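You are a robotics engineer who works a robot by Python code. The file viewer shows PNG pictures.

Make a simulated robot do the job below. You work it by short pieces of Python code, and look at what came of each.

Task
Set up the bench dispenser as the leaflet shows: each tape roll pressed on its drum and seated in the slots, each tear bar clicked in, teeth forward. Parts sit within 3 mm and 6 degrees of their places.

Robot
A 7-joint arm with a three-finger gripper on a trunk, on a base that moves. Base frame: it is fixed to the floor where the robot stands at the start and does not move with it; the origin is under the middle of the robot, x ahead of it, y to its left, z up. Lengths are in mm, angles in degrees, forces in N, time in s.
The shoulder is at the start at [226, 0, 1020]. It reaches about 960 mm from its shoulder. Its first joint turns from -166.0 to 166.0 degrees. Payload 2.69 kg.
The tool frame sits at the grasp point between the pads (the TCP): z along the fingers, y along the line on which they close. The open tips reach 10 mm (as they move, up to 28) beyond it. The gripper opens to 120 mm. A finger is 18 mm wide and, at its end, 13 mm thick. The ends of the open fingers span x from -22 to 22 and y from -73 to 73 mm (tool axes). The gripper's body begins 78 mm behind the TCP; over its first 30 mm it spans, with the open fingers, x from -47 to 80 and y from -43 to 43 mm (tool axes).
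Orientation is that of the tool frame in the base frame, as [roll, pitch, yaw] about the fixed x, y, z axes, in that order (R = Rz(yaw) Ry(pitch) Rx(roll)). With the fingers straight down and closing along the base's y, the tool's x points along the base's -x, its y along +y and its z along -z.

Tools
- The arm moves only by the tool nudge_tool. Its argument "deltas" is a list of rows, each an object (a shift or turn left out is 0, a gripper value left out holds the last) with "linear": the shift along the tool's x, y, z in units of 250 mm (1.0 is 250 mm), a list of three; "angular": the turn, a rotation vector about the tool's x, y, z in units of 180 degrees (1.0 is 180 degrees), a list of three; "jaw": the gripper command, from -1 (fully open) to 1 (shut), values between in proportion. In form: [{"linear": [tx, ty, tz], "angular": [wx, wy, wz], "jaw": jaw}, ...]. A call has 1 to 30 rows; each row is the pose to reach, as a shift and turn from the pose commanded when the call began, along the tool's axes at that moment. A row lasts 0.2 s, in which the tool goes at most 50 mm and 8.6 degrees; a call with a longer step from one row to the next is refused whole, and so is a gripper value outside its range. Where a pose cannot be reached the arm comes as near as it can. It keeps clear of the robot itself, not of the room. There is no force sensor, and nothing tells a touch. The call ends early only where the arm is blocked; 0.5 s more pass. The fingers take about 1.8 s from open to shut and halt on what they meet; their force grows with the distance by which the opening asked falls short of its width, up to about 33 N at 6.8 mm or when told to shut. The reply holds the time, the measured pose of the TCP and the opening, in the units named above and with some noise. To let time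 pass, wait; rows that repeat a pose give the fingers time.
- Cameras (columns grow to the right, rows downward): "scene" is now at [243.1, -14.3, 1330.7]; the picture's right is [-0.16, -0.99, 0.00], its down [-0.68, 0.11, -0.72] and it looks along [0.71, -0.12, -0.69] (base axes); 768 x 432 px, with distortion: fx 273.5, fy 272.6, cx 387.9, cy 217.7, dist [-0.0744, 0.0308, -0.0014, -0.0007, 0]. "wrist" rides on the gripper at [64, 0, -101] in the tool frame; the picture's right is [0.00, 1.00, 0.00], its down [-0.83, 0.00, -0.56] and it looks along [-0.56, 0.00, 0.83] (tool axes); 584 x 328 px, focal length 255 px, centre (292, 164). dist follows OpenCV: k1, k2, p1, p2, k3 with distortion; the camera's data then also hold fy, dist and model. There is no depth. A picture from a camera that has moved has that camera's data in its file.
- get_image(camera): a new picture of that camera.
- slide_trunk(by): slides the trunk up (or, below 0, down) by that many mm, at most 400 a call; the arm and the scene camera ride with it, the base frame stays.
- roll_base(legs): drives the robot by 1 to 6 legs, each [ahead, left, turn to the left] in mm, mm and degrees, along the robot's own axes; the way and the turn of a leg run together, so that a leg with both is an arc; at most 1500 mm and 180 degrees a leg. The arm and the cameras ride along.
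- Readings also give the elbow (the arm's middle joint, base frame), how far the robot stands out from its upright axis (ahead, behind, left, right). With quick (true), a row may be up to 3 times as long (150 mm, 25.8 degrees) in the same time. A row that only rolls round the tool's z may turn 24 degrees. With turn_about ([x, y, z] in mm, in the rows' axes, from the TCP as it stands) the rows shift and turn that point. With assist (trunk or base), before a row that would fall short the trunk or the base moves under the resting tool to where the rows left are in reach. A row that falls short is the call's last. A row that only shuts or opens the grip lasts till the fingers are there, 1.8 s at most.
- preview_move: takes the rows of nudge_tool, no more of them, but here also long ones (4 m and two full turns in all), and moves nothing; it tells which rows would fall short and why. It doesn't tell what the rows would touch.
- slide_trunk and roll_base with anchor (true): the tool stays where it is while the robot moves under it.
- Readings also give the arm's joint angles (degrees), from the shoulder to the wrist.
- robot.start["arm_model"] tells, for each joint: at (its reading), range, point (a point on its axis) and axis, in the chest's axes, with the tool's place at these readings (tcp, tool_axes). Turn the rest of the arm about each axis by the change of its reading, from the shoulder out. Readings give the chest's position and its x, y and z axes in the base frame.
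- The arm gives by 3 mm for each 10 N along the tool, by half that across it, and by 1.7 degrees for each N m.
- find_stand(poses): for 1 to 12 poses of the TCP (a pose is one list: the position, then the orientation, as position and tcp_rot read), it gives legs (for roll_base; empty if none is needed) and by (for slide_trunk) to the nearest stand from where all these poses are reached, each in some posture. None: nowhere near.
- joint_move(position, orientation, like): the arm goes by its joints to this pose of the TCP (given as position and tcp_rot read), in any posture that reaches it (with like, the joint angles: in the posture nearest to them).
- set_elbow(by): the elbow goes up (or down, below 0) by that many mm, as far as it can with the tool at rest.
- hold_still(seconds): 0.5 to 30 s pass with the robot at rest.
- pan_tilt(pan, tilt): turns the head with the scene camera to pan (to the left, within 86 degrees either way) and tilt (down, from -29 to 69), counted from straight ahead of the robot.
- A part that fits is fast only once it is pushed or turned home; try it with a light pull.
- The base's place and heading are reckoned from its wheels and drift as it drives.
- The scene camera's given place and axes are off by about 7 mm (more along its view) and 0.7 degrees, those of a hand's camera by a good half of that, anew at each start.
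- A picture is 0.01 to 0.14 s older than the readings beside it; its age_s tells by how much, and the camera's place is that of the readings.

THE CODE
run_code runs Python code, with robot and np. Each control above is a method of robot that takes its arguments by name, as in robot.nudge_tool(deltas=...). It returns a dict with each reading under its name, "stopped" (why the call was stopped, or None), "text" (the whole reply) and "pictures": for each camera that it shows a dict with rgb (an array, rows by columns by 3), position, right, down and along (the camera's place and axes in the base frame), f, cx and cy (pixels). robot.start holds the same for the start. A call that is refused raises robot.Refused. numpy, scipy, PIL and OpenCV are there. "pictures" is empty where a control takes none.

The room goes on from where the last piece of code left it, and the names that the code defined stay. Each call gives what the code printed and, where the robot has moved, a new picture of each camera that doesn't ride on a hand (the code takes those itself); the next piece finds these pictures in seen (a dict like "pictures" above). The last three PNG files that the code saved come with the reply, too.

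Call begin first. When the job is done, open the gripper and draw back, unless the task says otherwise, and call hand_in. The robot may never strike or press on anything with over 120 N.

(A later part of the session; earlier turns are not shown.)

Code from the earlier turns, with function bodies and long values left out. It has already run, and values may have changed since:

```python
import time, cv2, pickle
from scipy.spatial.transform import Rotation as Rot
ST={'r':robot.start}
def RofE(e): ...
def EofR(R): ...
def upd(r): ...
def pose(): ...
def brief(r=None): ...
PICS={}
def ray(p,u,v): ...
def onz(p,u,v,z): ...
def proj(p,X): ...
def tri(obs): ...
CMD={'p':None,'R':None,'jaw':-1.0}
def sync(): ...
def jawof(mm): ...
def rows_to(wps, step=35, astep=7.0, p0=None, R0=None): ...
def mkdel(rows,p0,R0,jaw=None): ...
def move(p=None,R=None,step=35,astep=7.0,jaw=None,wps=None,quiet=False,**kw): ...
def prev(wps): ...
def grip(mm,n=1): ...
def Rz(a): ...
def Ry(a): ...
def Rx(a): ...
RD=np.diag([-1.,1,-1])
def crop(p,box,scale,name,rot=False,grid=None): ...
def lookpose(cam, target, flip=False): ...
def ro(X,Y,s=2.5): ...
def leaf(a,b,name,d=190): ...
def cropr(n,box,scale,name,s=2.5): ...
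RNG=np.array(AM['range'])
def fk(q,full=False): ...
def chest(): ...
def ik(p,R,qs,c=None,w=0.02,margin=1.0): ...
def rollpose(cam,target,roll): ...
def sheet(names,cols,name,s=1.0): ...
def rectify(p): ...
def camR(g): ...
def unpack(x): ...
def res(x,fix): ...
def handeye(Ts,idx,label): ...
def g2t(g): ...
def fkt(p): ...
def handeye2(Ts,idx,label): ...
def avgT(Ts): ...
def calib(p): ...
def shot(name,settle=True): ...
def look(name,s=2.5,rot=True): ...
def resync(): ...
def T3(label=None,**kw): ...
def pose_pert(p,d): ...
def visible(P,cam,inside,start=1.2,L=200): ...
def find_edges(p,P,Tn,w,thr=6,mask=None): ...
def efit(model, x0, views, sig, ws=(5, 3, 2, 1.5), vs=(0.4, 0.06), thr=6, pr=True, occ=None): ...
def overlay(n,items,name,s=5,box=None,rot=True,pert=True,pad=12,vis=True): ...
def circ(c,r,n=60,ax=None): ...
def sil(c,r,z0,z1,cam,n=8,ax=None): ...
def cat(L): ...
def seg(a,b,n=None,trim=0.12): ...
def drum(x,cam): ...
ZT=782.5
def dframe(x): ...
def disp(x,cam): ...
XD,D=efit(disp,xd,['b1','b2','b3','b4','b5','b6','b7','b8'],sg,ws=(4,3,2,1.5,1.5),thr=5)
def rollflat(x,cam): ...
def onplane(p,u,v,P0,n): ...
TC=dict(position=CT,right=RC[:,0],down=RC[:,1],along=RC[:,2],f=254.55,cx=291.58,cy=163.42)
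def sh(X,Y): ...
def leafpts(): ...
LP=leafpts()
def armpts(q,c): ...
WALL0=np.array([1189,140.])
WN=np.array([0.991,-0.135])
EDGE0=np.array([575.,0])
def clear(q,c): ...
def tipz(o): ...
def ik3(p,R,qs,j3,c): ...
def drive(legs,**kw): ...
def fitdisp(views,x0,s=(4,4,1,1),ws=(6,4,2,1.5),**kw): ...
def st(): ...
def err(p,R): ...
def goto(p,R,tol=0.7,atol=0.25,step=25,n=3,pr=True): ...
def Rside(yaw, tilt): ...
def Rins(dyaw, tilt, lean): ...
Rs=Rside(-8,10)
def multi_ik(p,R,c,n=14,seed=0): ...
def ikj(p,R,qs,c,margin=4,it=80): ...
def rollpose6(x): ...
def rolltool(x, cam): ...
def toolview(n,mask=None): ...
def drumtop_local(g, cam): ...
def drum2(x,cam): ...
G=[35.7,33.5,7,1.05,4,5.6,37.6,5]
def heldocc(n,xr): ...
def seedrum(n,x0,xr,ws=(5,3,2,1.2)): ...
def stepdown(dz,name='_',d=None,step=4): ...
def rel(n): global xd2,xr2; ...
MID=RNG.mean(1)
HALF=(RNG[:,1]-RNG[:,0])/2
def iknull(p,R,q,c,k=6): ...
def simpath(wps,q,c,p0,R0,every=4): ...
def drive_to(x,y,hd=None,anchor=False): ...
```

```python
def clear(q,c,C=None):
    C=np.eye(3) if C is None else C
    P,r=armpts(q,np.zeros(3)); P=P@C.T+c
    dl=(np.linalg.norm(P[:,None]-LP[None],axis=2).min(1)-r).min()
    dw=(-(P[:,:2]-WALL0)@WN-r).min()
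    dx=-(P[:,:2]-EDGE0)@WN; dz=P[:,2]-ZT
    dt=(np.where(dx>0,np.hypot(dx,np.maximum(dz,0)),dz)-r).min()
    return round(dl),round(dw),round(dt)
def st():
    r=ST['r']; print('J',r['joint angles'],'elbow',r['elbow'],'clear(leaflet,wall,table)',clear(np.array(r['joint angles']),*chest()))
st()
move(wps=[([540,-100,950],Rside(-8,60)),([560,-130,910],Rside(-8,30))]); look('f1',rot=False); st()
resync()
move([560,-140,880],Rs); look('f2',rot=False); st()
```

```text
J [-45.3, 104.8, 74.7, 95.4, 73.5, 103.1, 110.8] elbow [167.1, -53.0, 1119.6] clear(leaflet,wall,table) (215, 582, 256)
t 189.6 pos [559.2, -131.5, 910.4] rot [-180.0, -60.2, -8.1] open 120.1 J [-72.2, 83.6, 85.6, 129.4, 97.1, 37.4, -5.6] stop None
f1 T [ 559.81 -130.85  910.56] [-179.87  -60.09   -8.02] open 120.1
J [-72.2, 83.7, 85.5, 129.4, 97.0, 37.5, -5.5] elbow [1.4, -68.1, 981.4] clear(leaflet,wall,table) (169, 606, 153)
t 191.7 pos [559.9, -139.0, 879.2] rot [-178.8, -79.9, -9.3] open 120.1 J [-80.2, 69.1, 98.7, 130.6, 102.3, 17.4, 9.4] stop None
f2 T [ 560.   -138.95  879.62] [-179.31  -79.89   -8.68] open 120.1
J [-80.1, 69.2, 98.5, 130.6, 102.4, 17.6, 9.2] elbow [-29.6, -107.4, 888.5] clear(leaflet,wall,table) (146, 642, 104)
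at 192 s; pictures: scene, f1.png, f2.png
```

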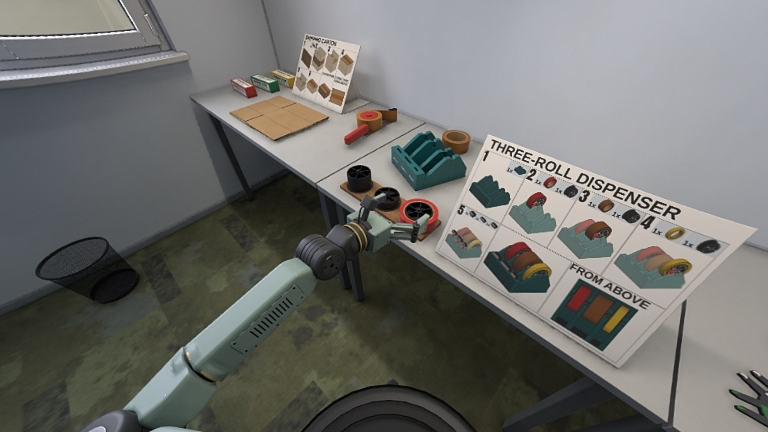

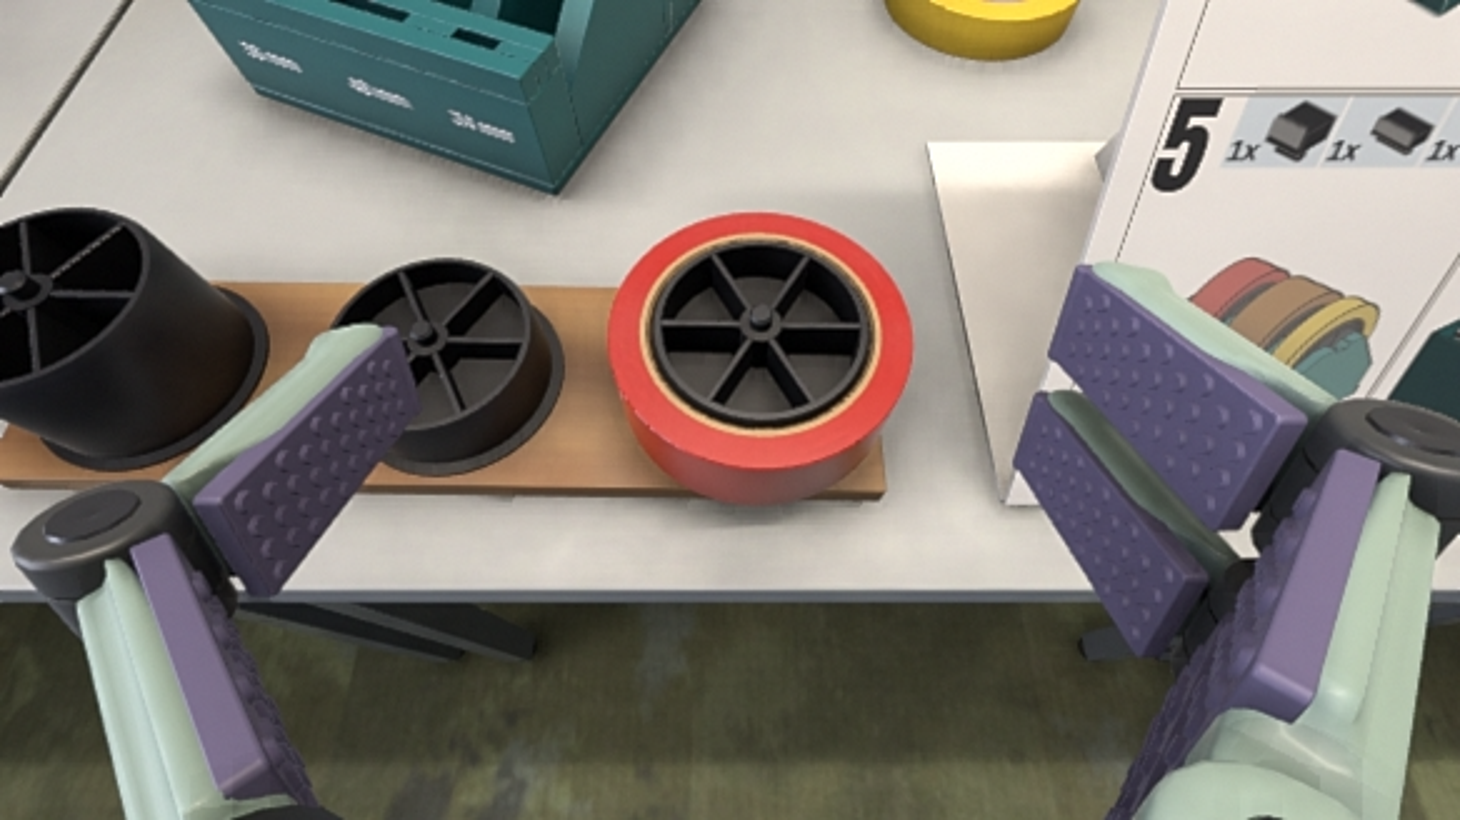

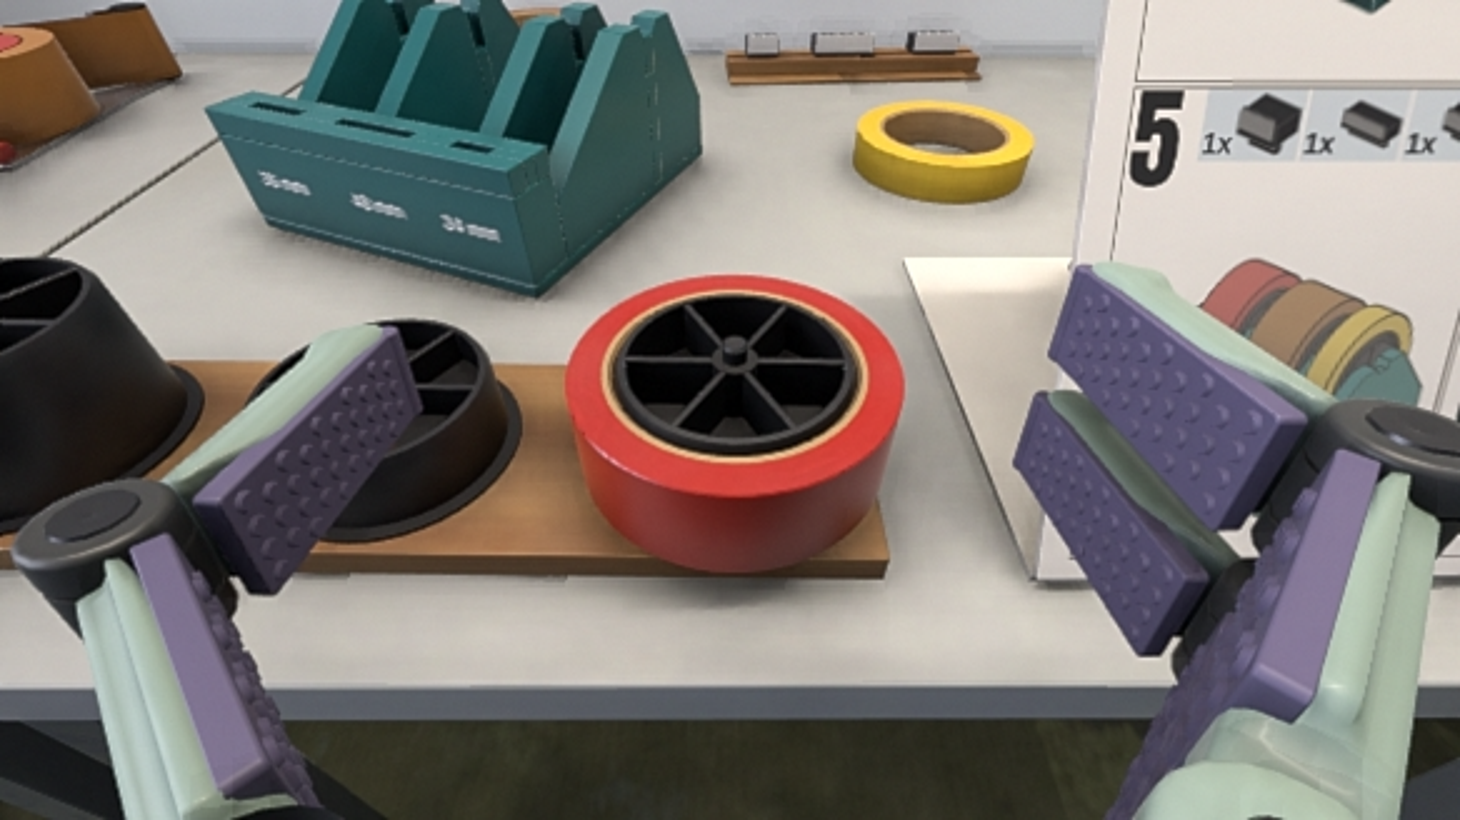

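```python
def assy_local(g,cam):
    gap,w,ro_,rc=g[:4]; z=np.zeros(3)
    P,Tn,ins0=drumtop_local(g[4:],cam)
    P,Tn=cat([(P,Tn),circ(z-[0,0,gap],ro_,90),circ(z-[0,0,gap],rc,72),circ(z-[0,0,gap+w-0.3],ro_,90),sil(z,ro_,-gap-w+3,-gap-3,cam,6)])
    def ins(q):
        r=np.hypot(q[:,0],q[:,1]); return ins0(q)|((r<ro_-0.12)&(q[:,2]<-gap-0.15)&(q[:,2]>-gap-w))|((r<36.5)&(q[:,2]<-0.3)&(q[:,2]>-gap-1))
    return P,Tn,ins
def mkassy(B):
    def assy(x,cam):
        c=np.array(x[:3]);A=Rot.from_rotvec(np.radians(x[3]*B[:,0]+x[4]*B[:,1])).as_matrix()@B@Rz(x[5])
        if cam is None: return c,A
        P,Tn,ins=assy_local(x[6:],A.T@(cam-c))
        return c+P@A.T,Tn@A.T,lambda Q: ins((Q-c)@A)
    return assy
assyW=mkassy(np.eye(3))
print(T3(f1=(762,314),f2=(735,345)))
s0=T3(f1=(762,314),f2=(735,345))
xa,D=efit(assyW,[s0[0],s0[1],831,0,0,81.5, 2.5,35.5,52.1,41.3]+G,['f1','f2'],[4,4,3,0.3,0.3,3, 1,1,1,1, .5,.5,0,0,0,.5,0,0],ws=(5,3,2,1.2),thr=4); print(D)
overlay('f2',[(assyW,xa)],'c1',s=7,rot=False)
def un(X,Y,s=2.5): return (X/s-0.5,Y/s-0.5)
print('edge',onz(PICS['f2'],*un(300,686),782),onz(PICS['f2'],*un(1100,686),782),onz(PICS['f1'],*un(300,590),782),onz(PICS['f1'],*un(1000,590),782))
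print('board FR top',tri([('f1',*un(885,491)),('f2',*un(889,560))]),'bottom',tri([('f1',*un(879,499)),('f2',*un(884,578))]),'leaflet corner',tri([('f1',*un(1006,504)),('f2',*un(1036,579))]))
```

```text
[ 552.02 -130.43  870.64]
x [ 551.43 -130.31  831.52    0.02    0.     83.08    2.49   35.5    52.21
   41.35   35.67   33.39    7.      1.05    4.      5.54   37.6     5.  ] 
 sd [0.54 0.35 1.06 0.28 0.28 0.47 0.51 1.   0.44 0.35 0.32 0.28 0.   0.
 0.   0.5  0.   0.  ] 
 [('f1', 49, 0.44), ('f2', 49, 0.39)]
[[ 0.08  0.04 -0.    0.01 -0.    0.  ]
 [-0.07 -0.05 -0.01 -0.    0.   -0.  ]]
edge [566.08 -24.   782.  ] [ 536.66 -238.79  782.  ] [570.32  17.33 782.  ] [ 537.94 -225.3   782.  ]
board FR top (array([ 575.  , -189.63,  794.97]), [0.2968431170072304, 0.2968431170071757]) bottom (array([ 575.56, -190.14,  784.11]), [0.1740890335884253, 0.17408903358856492]) leaflet corner (array([ 566.49, -233.76,  788.62]), [0.5457464478164196, 0.5457464478162214])
at 192 s; pictures: c1.png
```

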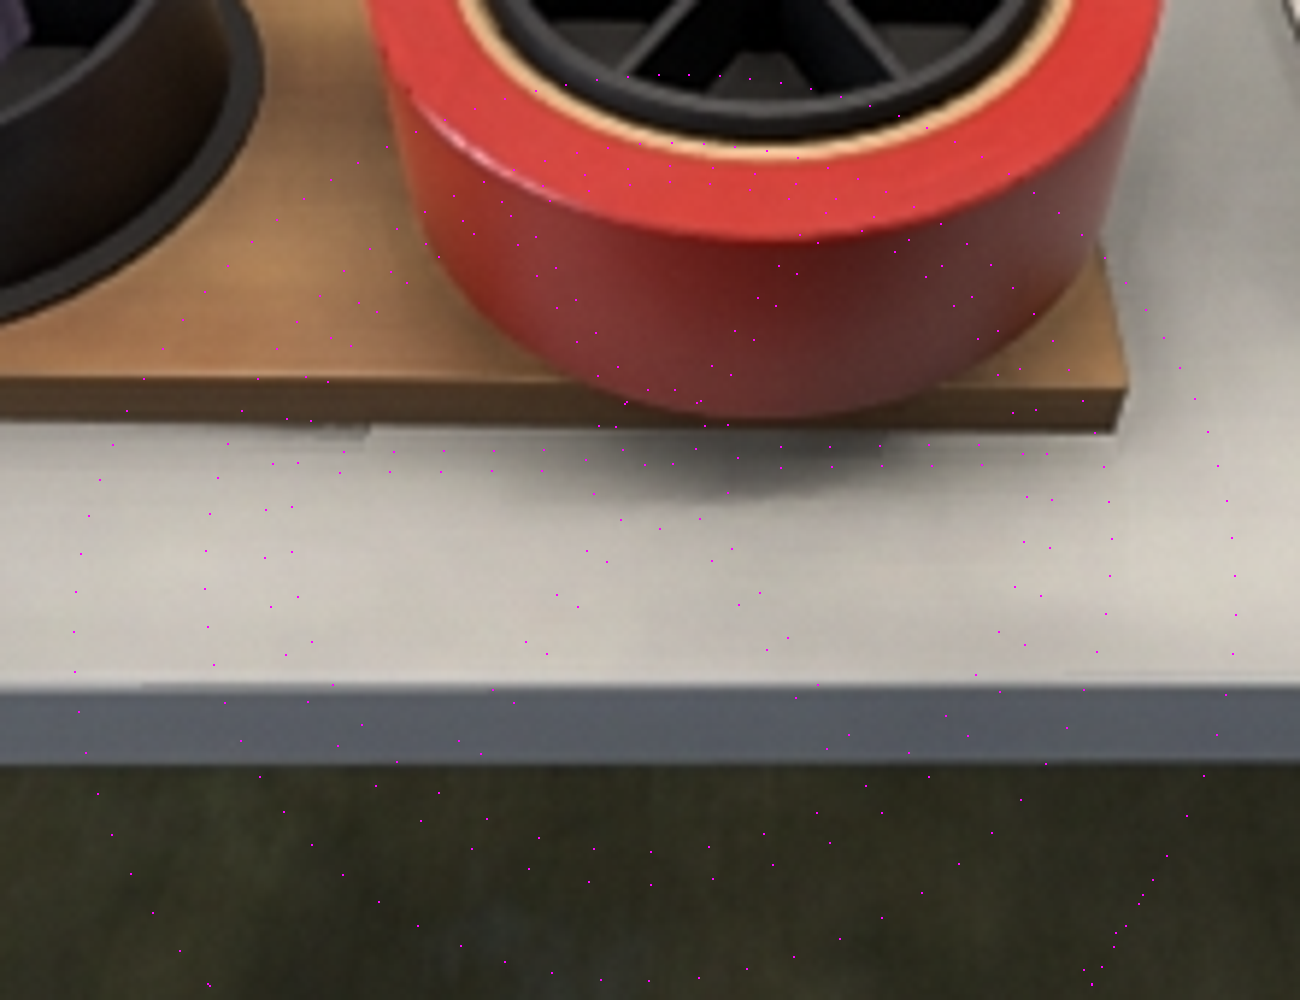

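```python
s0,e=tri([('f1',*un(762,314)),('f2',*un(735,345))]); print(s0,e)
xa,D=efit(assyW,[s0[0],s0[1],s0[2]-5.6,0,0,81.5, 2.5,35.5,52.1,41.3]+G,['f1','f2'],[4,4,3,0.3,0.3,3, 1,1,1,1, .5,.5,0,0,0,.5,0,0],ws=(5,3,2,1.2),thr=4); print(D)
overlay('f2',[(assyW,xa)],'c1',s=7,rot=False)
```

```text
[ 624.71 -150.72  839.98] [0.3846219884938568, 0.38462198849383583]
x [ 625.49 -150.78  833.61    0.      0.21   81.26    1.67   35.33   50.52
   40.2    36.9    33.02    7.      1.05    4.      5.6    37.6     5.  ] 
 sd [0.85 0.36 0.93 0.15 0.14 0.23 0.14 0.39 0.31 0.25 0.27 0.22 0.   0.
 0.   0.27 0.   0.  ] 
 [('f1', 369, 0.17), ('f2', 356, 0.21)]
[[ 0.29  0.18 -0.15  0.02 -0.02 -0.  ]
 [-0.3  -0.18  0.16 -0.    0.02  0.  ]]
at 192 s; pictures: c1.png
```

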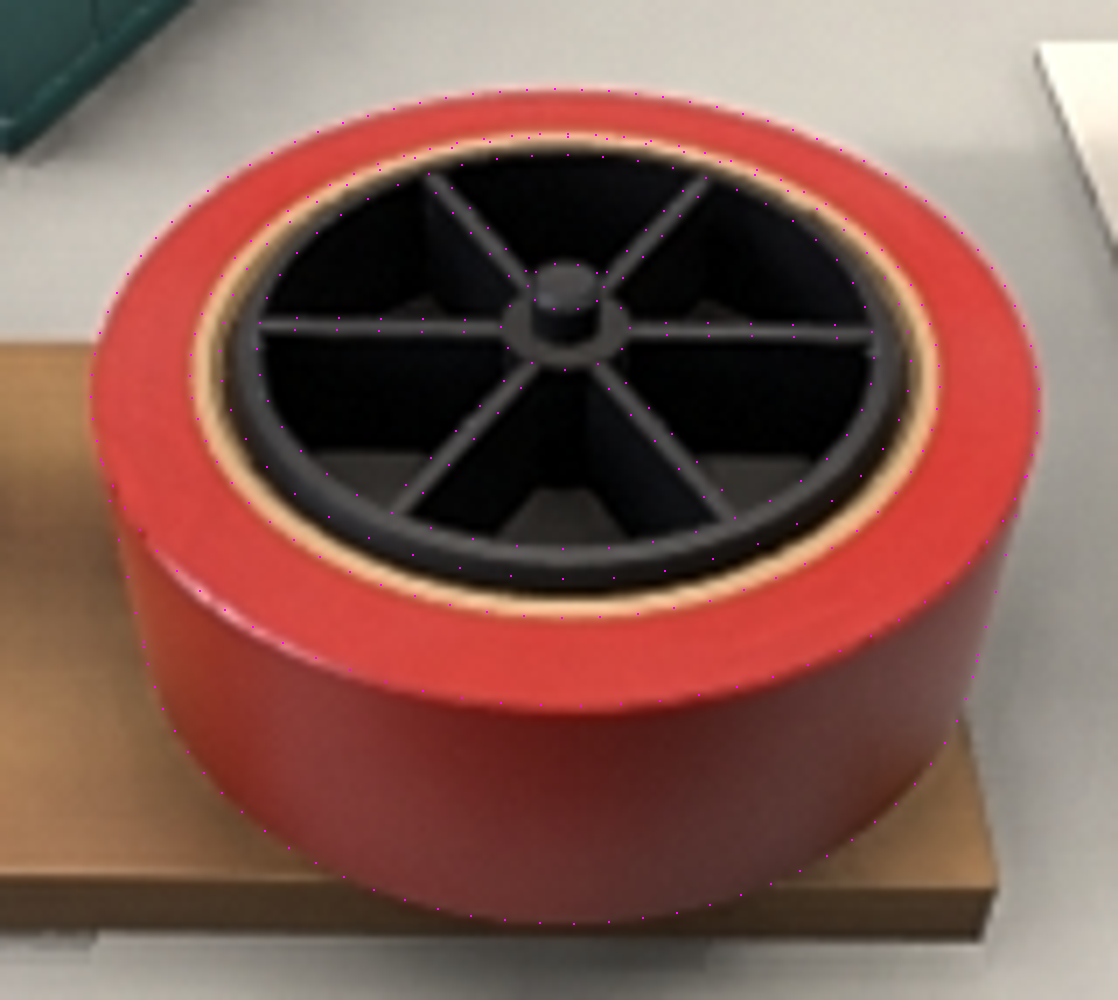

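```python
def assy_local(g,cam):
    gap,w,ro_,rc=g[:4]; z=np.zeros(3)
    P,Tn,ins0=drumtop_local(g[4:],cam); keep=np.ones(len(P),bool); keep[60:108]=False
    P,Tn=cat([(P[keep],Tn[keep]),circ(z-[0,0,gap],ro_,90),circ(z-[0,0,gap],rc,72),circ(z-[0,0,gap+w-0.3],ro_,90),sil(z,ro_,-gap-w+3,-gap-3,cam,6)])
    def ins(q):
        r=np.hypot(q[:,0],q[:,1]); return ins0(q)|((r<ro_-0.12)&(q[:,2]<-gap-0.15)&(q[:,2]>-gap-w))|((r<36.5)&(q[:,2]<-0.3)&(q[:,2]>-gap-1))
    return P,Tn,ins
GA=[1.8,35.8,51.3,40.8]+G
xa,D=efit(assyW,list(xa[:6])+GA,['f1','f2'],[4,4,3,0.3,0.3,3, .5,.5,.5,.5]+[0]*8,ws=(4,3,2,1.2),thr=4)
ctr=xa[:3]-[0,0,18]; tg=ctr-Rs@[0,0,8]; print('target',tg)
resync()
goto(tg-Rs[:,2]*45+[0,0,14],Rs,tol=1.2); look('f3',rot=False); st()
xa,D=efit(assyW,xa,['f1','f2','f3'],[4,4,3,0.3,0.3,3, .5,.5,.5,.5,0,.5]+[0]*6,ws=(4,3,2,1.2),thr=4);print(D)
```

```text
x [ 627.21 -151.11  831.71    0.01    0.27   81.25    1.7    35.79   51.17
   40.73   35.7    33.5     7.      1.05    4.      5.6    37.6     5.  ] 
 sd [0.47 0.33 0.51 0.15 0.14 0.24 0.14 0.3  0.15 0.13 0.   0.   0.   0.
 0.   0.   0.   0.  ] 
 [('f1', 323, 0.15), ('f2', 323, 0.18)]
target [ 619.41 -150.02  815.1 ]
goto [ 575.52 -143.85  836.91] err [0.44 1.09 0.01] [0.23 0.22 0.07] n 3
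f3 T [ 575.96 -142.72  836.89] [-178.88  -79.75   -9.04] open 120.1
J [-78.3, 65.3, 103.1, 127.0, 106.2, 15.6, 11.6] elbow [-11.4, -112.0, 860.9] clear(leaflet,wall,table) (115, 625, 63)
x [ 627.74 -151.01  831.23   -0.03    0.27   81.23    1.74   35.78   51.25
   40.74   35.7    33.41    7.      1.05    4.      5.6    37.6     5.  ] 
 sd [0.62 0.28 0.59 0.11 0.1  0.19 0.1  0.25 0.22 0.18 0.   0.16 0.   0.
 0.   0.   0.   0.  ] 
 [('f1', 324, 0.15), ('f2', 322, 0.18), ('f3', 319, 0.21)]
[[ 0.76  0.28 -0.08  0.04 -0.03 -0.01]
 [-0.21 -0.1  -0.28 -0.03  0.01 -0.  ]
 [-0.55 -0.19  0.37  0.01  0.01  0.01]]
at 197 s; pictures: scene, f3.png
```

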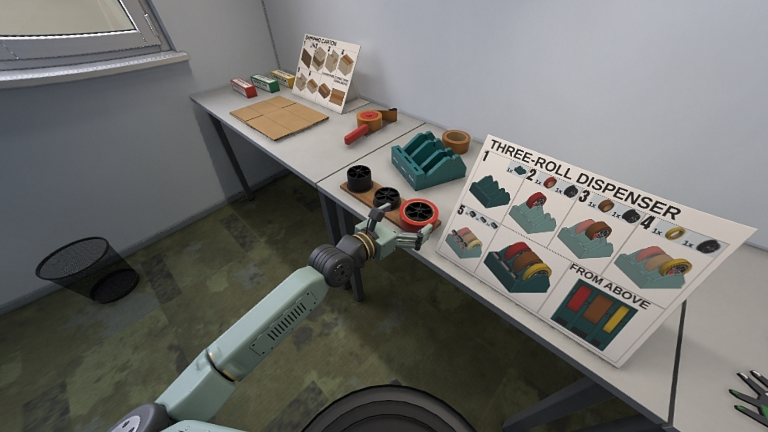

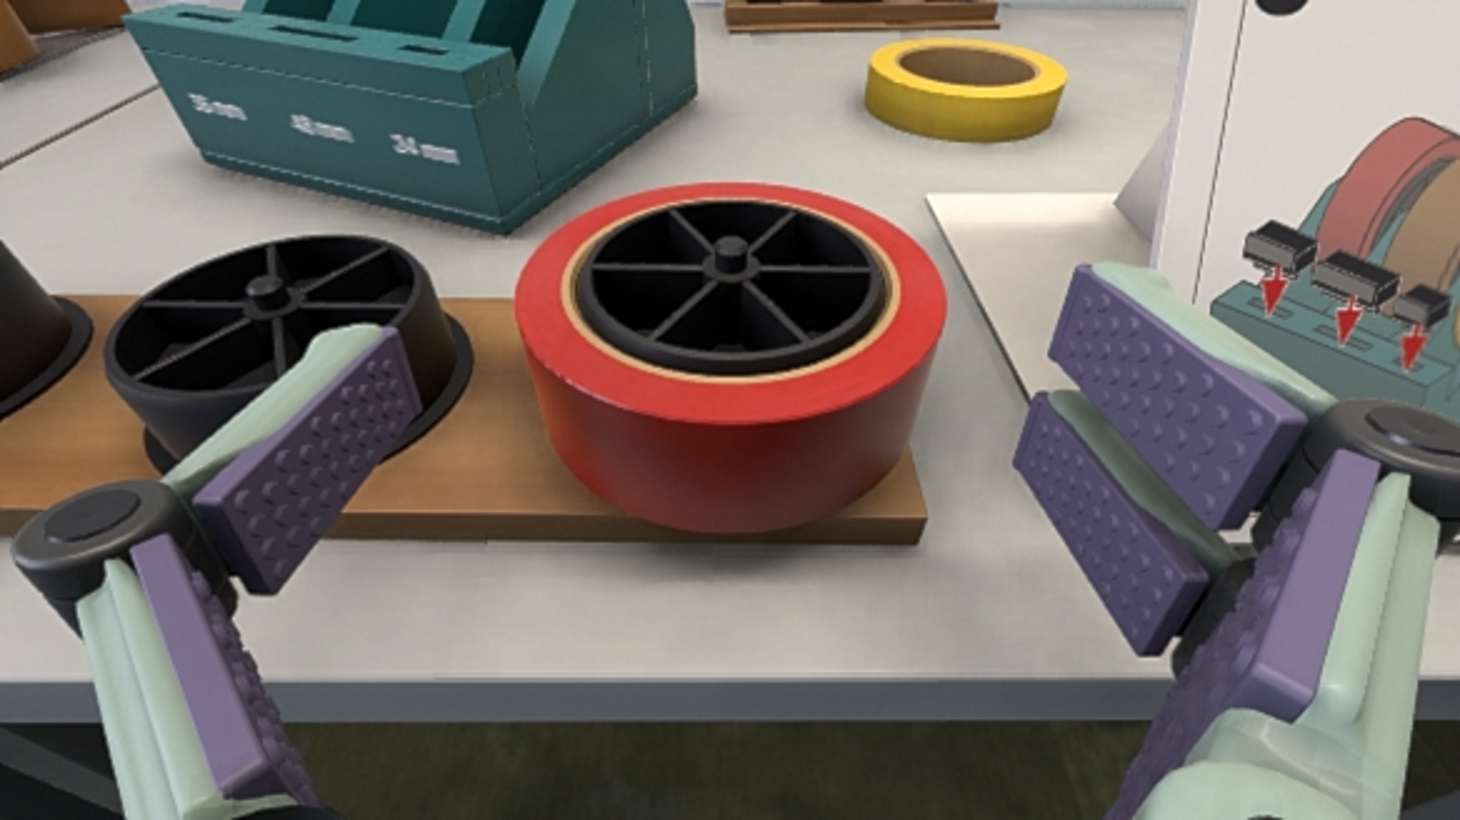

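```python
grip(115,2)
ctr=xa[:3]-[0,0,18]; tg=ctr-Rs@[0,0,8]; print('target',tg)
resync()
goto(tg-Rs[:,2]*20+[0,0,3],Rs,tol=1.2,step=10)
goto(tg,Rs,tol=1.2,step=8); p=look('f4',rot=False); st()
x1,D=efit(assyW,xa,['f4'],[4,4,3,0.3,0.3,3]+[0]*12,ws=(4,3,2,1.2),thr=4,vs=(0.01,0.001))
t,R=p['T']; print('centre in tool',R.T@(x1[:3]-[0,0,18]-t))
```

```text
t 197.4 pos [575.6, -142.6, 836.6] rot [-178.5, -79.7, -9.4] open 114.9 J [-78.3, 65.3, 103.1, 127.0, 106.2, 15.6, 11.6] stop None
target [ 619.94 -149.91  814.62]
goto [ 600.43 -147.17  821.09] err [ 0.2  -0.36  0.16] [-0.21 -0.09  0.02] n 2
goto [ 619.94 -149.91  814.62] err [-0.54  0.57 -0.74] [-0.2  -0.12  0.05] n 1
f4 T [ 619.4  -149.34  813.88] [178.96 -80.14  -6.92] open 114.9
J [-71.7, 58.3, 101.2, 121.3, 113.4, 17.7, 9.2] elbow [28.4, -117.1, 825.9] clear(leaflet,wall,table) (78, 581, 15)
x [ 628.61 -151.11  830.19   -0.05    0.33   81.29    1.74   35.78   51.25
   40.74   35.7    33.41    7.      1.05    4.      5.6    37.6     5.  ] 
 sd [0.07 0.05 0.07 0.1  0.08 0.26 0.   0.   0.   0.   0.   0.   0.   0.
 0.   0.   0.   0.  ] 
 [('f4', 292, 0.26)]
centre in tool [-0.06  0.48  9.52]
at 202 s; pictures: scene, f4.png
```

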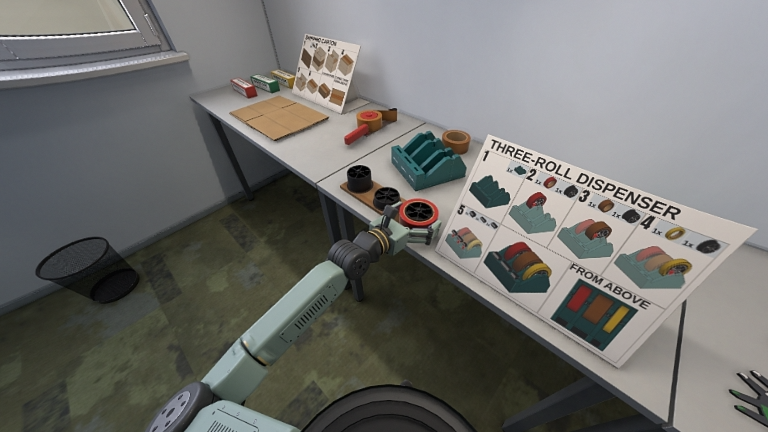

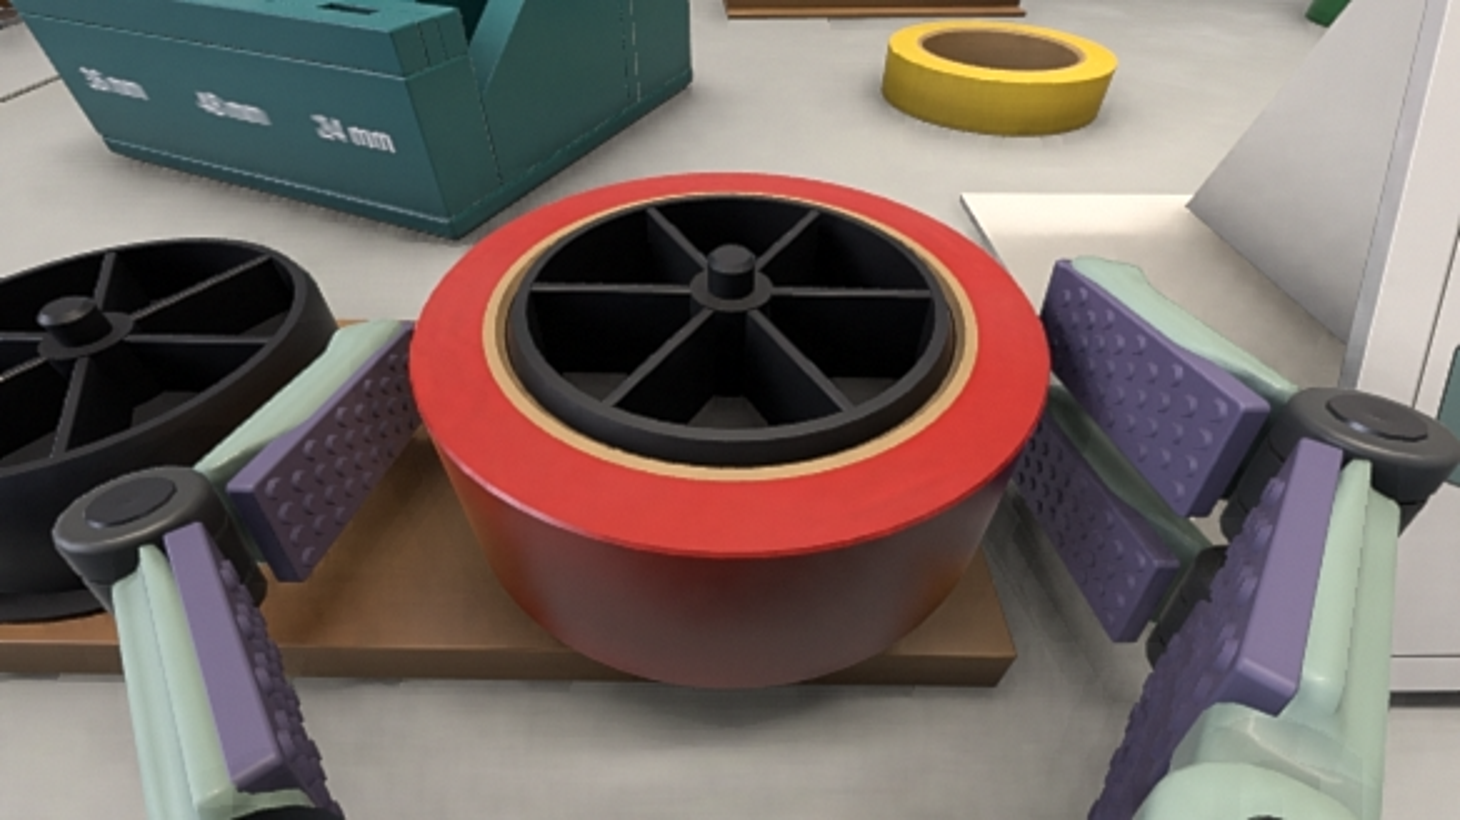

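```python
grip(0,3); shot('f5')
resync(); move(CMD['p']+[0,0,12],step=3); shot('f6')
move(CMD['p']+[0,0,50],step=12); p=look('f7',rot=False)
BT=Rs.T@np.eye(3)   # nominal axes of the assembly in the tool frame
assyT=mkassy(BT)
def intool(names,x0,ws=(4,3,2,1.2),pr=True):
    x,_=efit(assyT,x0,[toolview(n) for n in names],[3,3,3,2,2,3]+[0]*12,ws=ws,thr=4,vs=(0.01,0.001),pr=False)
    if pr: print(names,'drum top in tool',x[:3],'tilt',x[3:5],'spoke',x[5].round(1))
    return x
t,R=PICS['f4']['T']; x0=np.r_[R.T@(x1[:3]-t),x1[3:]]
for n in ['f5','f6','f7']: xt=intool([n],x0)
```

```text
t 203.6 pos [619.2, -149.8, 813.2] rot [179.7, -80.1, -7.6] open 103.5 J [-71.7, 58.3, 101.2, 121.4, 113.5, 17.7, 9.2] stop None
t 205.9 pos [620.3, -150.2, 826.0] rot [179.8, -80.1, -7.7] open 103.5 J [-71.6, 58.0, 99.4, 122.4, 114.2, 19.6, 7.7] stop None
t 207.6 pos [619.6, -149.2, 875.4] rot [179.7, -80.0, -7.5] open 103.5 J [-69.2, 60.1, 92.3, 125.2, 115.4, 25.0, 0.8] stop None
f7 T [ 620.33 -149.13  875.63] [179.03 -80.07  -6.98] open 103.5
['f5'] drum top in tool [17.66 -0.18  6.87] tilt [0.09 0.44] spoke 81.3
['f6'] drum top in tool [17.7 -0.2  6.8] tilt [0.12 0.47] spoke 81.3
['f7'] drum top in tool [17.71 -0.19  6.85] tilt [0.1  0.38] spoke 81.3
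at 208 s; pictures: scene, f7.png
```

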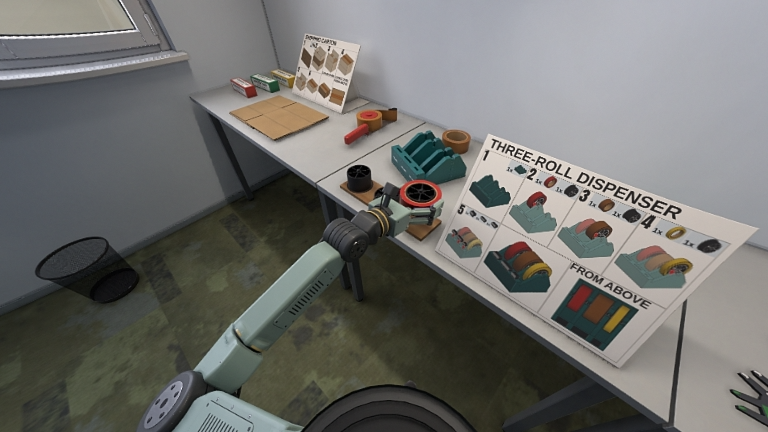

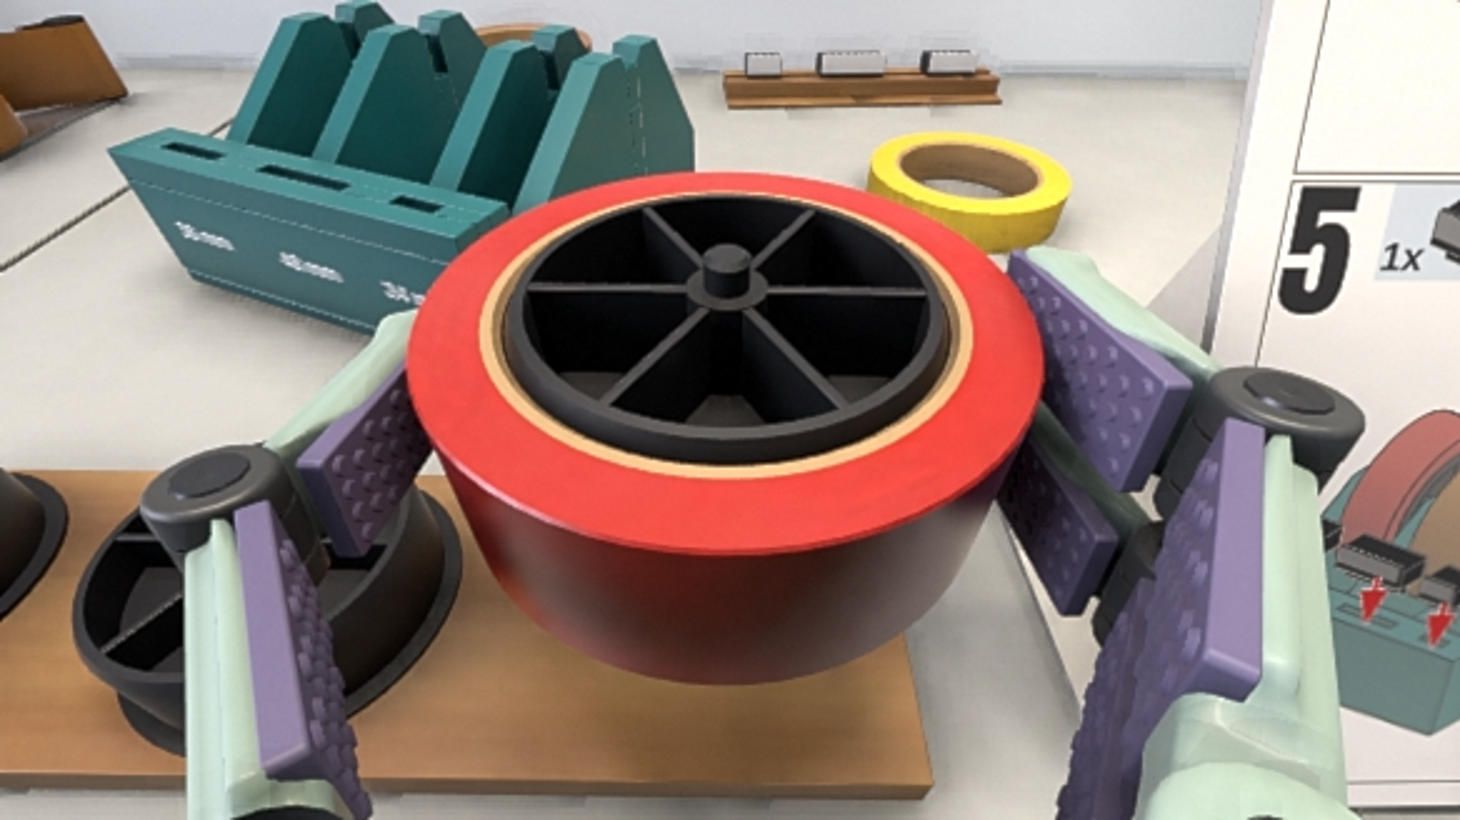

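```python
GA=np.array([1.8,36.0,51.9,41.25, 36.1,33.83,7.05,1.05,4,5.6,37.6,5])
xt=intool(['f6','f7'],np.r_[xt[:6],GA])
XD2=XD.copy(); XD2[4:]*=1.0038
resync()
Ri=Rins(XD[2],10,10)
prev([([560,-120,940],Rside(-8,30)),([540,-100,970],Rside(-8,60)),([520,-80,990],Ri)])
move(wps=[([560,-120,940],Rside(-8,30)),([540,-100,970],Rside(-8,60)),([520,-80,990],Ri)],step=25,astep=5); st()
drive_to(-20,-420,anchor=True); st()
drive_to(-20,-420,0,anchor=True); st()
upd(robot.pan_tilt(pan=20,tilt=40))
look('h1'); intool(['h1'],xt)
```

```text
['f6', 'f7'] drum top in tool [17.22 -0.21  8.03] tilt [0.09 0.45] spoke 81.2
every row is in reach
t 216.7 pos [520.2, -80.0, 990.5] rot [169.8, 10.1, -123.0] open 103.5 J [-42.1, 109.6, 76.4, 100.4, 80.9, 105.9, 107.9] stop None
J [-42.1, 109.6, 76.4, 100.4, 80.9, 105.9, 107.9] elbow [182.7, -65.8, 1148.3] clear(leaflet,wall,table) (191, 555, 264)
base [-18.3, -421.5, 45.5] None [520.0, -80.6, 988.7] [169.7, 10.0, -123.1]
J [-34.3, 113.1, 73.7, 112.4, 71.9, 106.0, 86.7] elbow [232.4, 53.9, 1171.3] clear(leaflet,wall,table) (190, 553, 265)
base [-18.3, -426.5, -0.2] None [521.1, -81.5, 990.3] [169.9, 10.0, -123.6]
J [-97.2, 101.9, 68.2, 108.5, 84.5, 112.6, 110.4] elbow [199.2, -72.8, 1105.3] clear(leaflet,wall,table) (189, 554, 263)
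h1 T [520.68 -81.38 989.72] [ 169.91   10.02 -123.34] open 103.5
['h1'] drum top in tool [17.18 -0.12  8.  ] tilt [0.11 0.44] spoke 81.7
at 230 s; pictures: scene, h1.png
```

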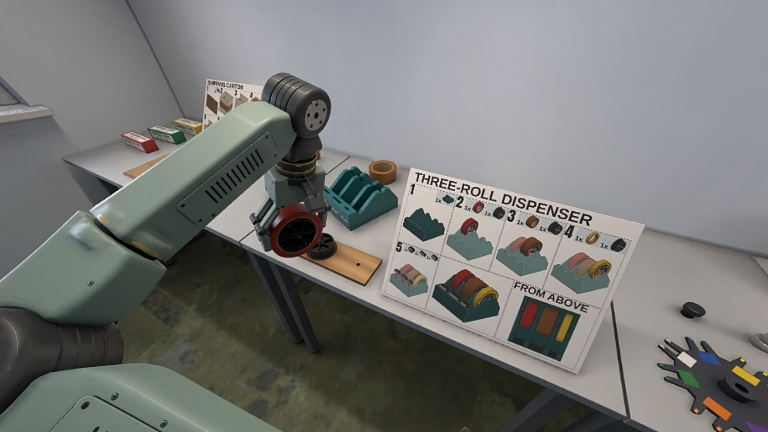

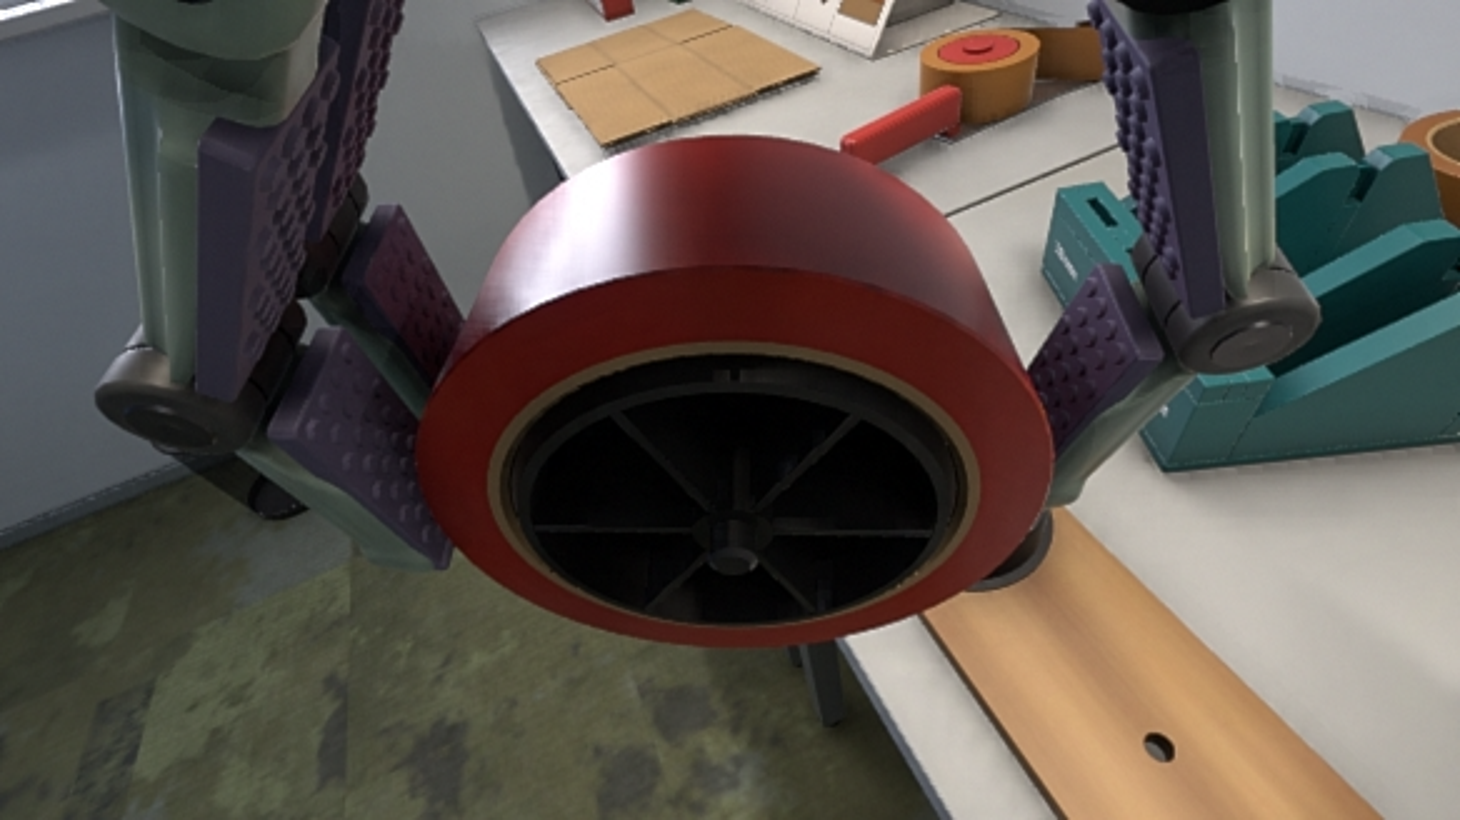

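```python
drive_to(0,-100,anchor=True); st()
move([560,10,1000],Ri); resync()
drive_to(230,-100); st()
upd(robot.pan_tilt(pan=5,tilt=45))
O,Rd=dframe(XD2)
tw,b3,b2,b1=XD2[4:8]
YB={'yellow':tw+b3/2,'brown':2*tw+b3+b2/2,'red':3*tw+b3+b2+b1/2}; XA=XD2[11]; print(YB,XA)
def heldc(xt):
    c,A=assyT(xt,None); L=xt[7]+4; return c-A[:,2]*L/2,A[:,2]
def Rfor(xd,xt,lean=10):
    R=Rins(xd[2],10,lean); ax=R@heldc(xt)[1]; want=-Rz(xd[2])[:,1]
    return Rot.from_rotvec(np.cross(ax,want)).as_matrix()@R
def seatpose(xd,xt,bay,h,lean=10):
    O,Rd=dframe(xd); R=Rfor(xd,xt,lean); return O+Rd@[XA,YB[bay],h]-R@heldc(xt)[0],R
p,R=seatpose(XD2,xt,'red',190); prev([(p,R),seatpose(XD2,xt,'red',70)])
move(p,R); look('h2'); st()
```

```text
base [-3.6, -97.1, 0.4] None [521.6, -82.5, 990.9] [169.9, 9.9, -123.0]
J [-68.7, 116.8, 64.6, 129.7, 56.3, 104.3, 55.4] elbow [366.8, 180.1, 1195.6] clear(leaflet,wall,table) (189, 554, 264)
t 238.1 pos [561.1, 12.3, 999.5] rot [169.9, 9.9, -123.1] open 103.5 J [-76.8, 110.8, 66.0, 122.0, 65.9, 110.4, 72.0] stop None
base [229.3, -105.2, 0.1] None [791.9, 8.2, 998.8] [169.9, 10.0, -123.1]
J [-76.8, 110.8, 66.0, 122.1, 65.9, 110.4, 72.0] elbow [562.9, 209.4, 1161.5] clear(leaflet,wall,table) (139, 299, 195)
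{'yellow': np.float64(28.908230761250955), 'brown': np.float64(84.9793412401506), 'red': np.float64(146.9701832473404)} 124.97017393878762
every row is in reach
t 243.8 pos [933.0, -19.5, 984.3] rot [169.9, 9.2, -122.9] open 103.5 J [-55.9, 110.9, 79.3, 97.3, 75.0, 108.9, 79.0] stop None
h2 T [931.61 -19.52 984.44] [ 169.94    9.27 -122.82] open 103.5
J [-55.9, 110.9, 79.3, 97.3, 75.0, 108.9, 79.0] elbow [671.6, 152.0, 1153.3] clear(leaflet,wall,table) (187, 156, 195)
at 244 s; pictures: scene, h2.png
```

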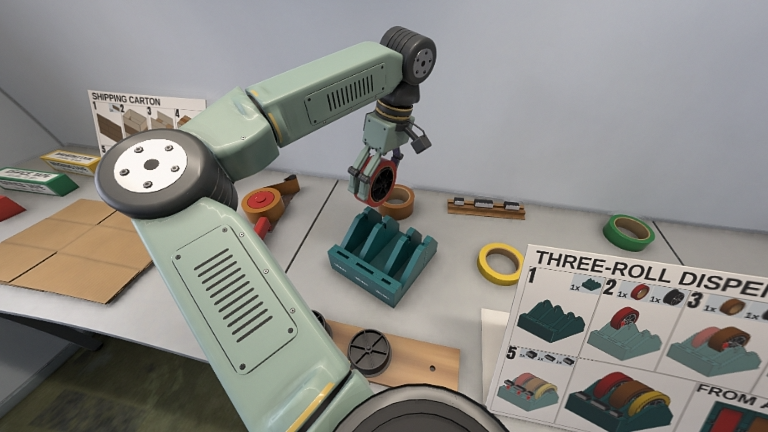

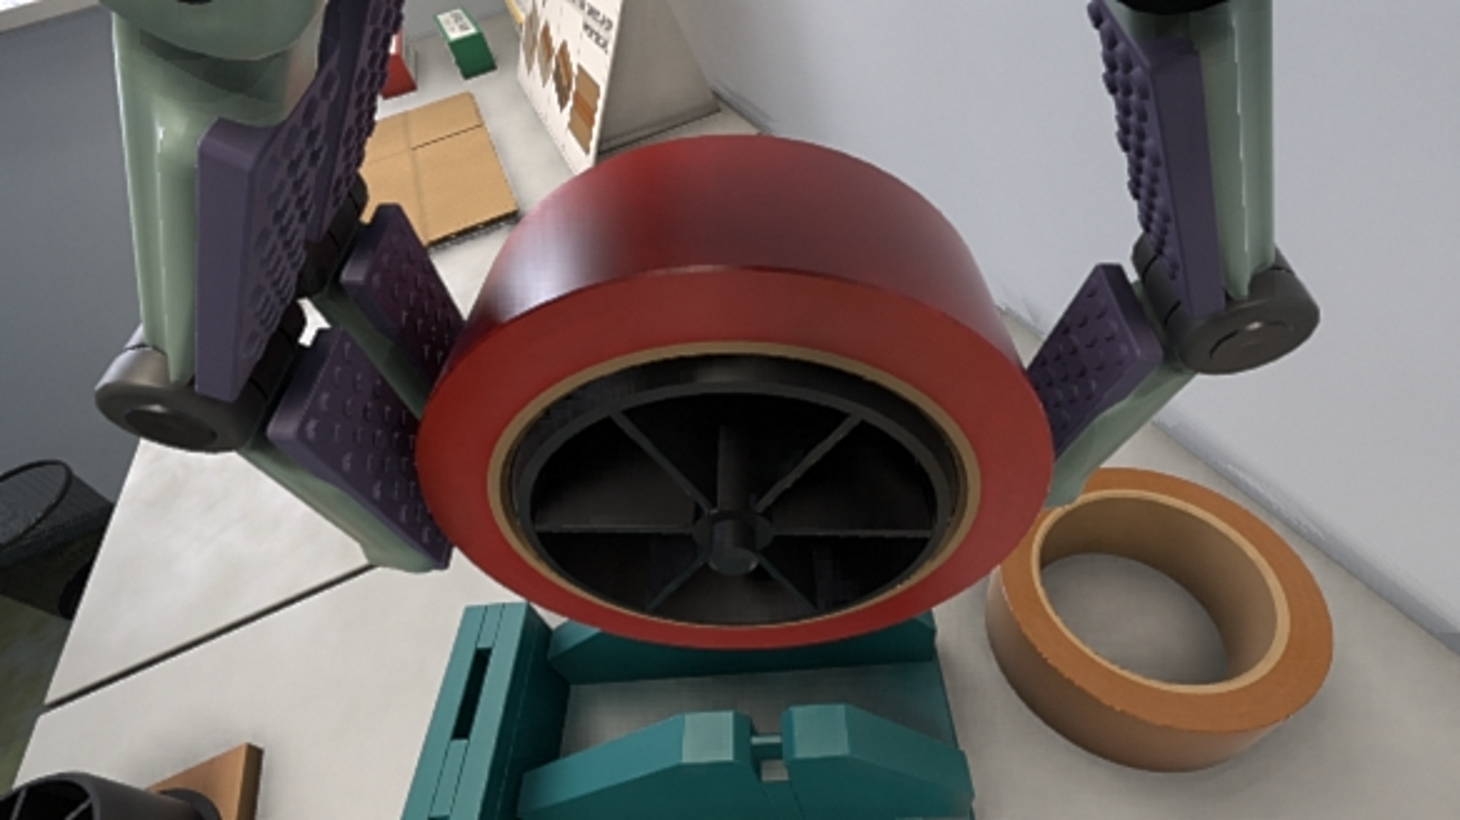

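```python
def polymask(polys):
    M=np.zeros((820,1460),np.uint8); cv2.fillPoly(M,[np.array(p_) for p_ in polys],255); return cv2.resize(M,(584,328))[::-1,::-1]>0
FM104=polymask([[(90,0),(420,0),(385,185),(420,195),(520,370),(470,590),(350,585),(230,470),(70,450),(75,340)],[(1070,0),(1330,0),(1345,360),(1220,400),(1090,525),(1000,530),(980,400),(1085,245),(1105,200)]])
def heldmask(n,xt,base=None):
    c,A=assyT(xt,None); P=np.r_[circ(c-A[:,2]*xt[6],xt[8],90,A)[0],circ(c-A[:,2]*(xt[6]+xt[7]),xt[8],90,A)[0]]
    M=np.zeros((328,584),np.uint8); cv2.fillConvexPoly(M,cv2.convexHull(proj(TC,P).round().astype(np.int32)),255)
    M=cv2.dilate(M,np.ones((7,7),np.uint8))>0
    PICS[n]['mask']=M|(FM104 if base is None else base)
resync()
p0,R0=seatpose(XD2,xt,'red',190)
move(O+Rd@[110,130,230],R0@Ry(35)); look('h3'); st()
move(O+Rd@[90,70,200],R0@Ry(15)); look('h4'); st()
for n in ['h2','h3','h4']: heldmask(n,xt)
XD3=fitdisp(['h2','h3','h4'],XD2,ws=(8,5,3,2,1.5))
overlay('h3',[(disp,XD3)],'c1',s=4)
```

```text
t 246.4 pos [908.8, -21.2, 1011.8] rot [169.0, -24.9, -116.4] open 103.5 J [-58.4, 107.5, 79.8, 81.0, 47.5, 112.4, 84.9] stop None
h3 T [ 908.8   -20.39 1011.34] [ 168.92  -24.76 -116.29] open 103.5
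J [-58.4, 107.5, 79.8, 81.1, 47.6, 112.3, 84.9] elbow [663.2, 168.9, 1134.7] clear(leaflet,wall,table) (196, 124, 195)
t 248.0 pos [858.3, -61.5, 980.5] rot [169.8, -5.1, -120.0] open 103.5 J [-63.1, 114.6, 78.9, 105.8, 55.6, 101.5, 73.7] stop None
h4 T [858.92 -61.33 980.51] [ 169.88   -5.22 -119.85] open 103.5
J [-63.1, 114.5, 78.9, 105.6, 55.6, 101.6, 73.8] elbow [630.8, 167.3, 1175.1] clear(leaflet,wall,table) (142, 196, 194)
disp [745.11 -68.67 -30.58 781.46] D [[-0.19, -0.23, -0.01, 0.03, 0.01, 0.0], [0.04, 0.39, 0.15, -0.03, 0.02, 0.01], [0.17, -0.24, -0.03, 0.01, -0.03, -0.01]]
at 248 s; pictures: scene, h3.png, h4.png, c1.png
```

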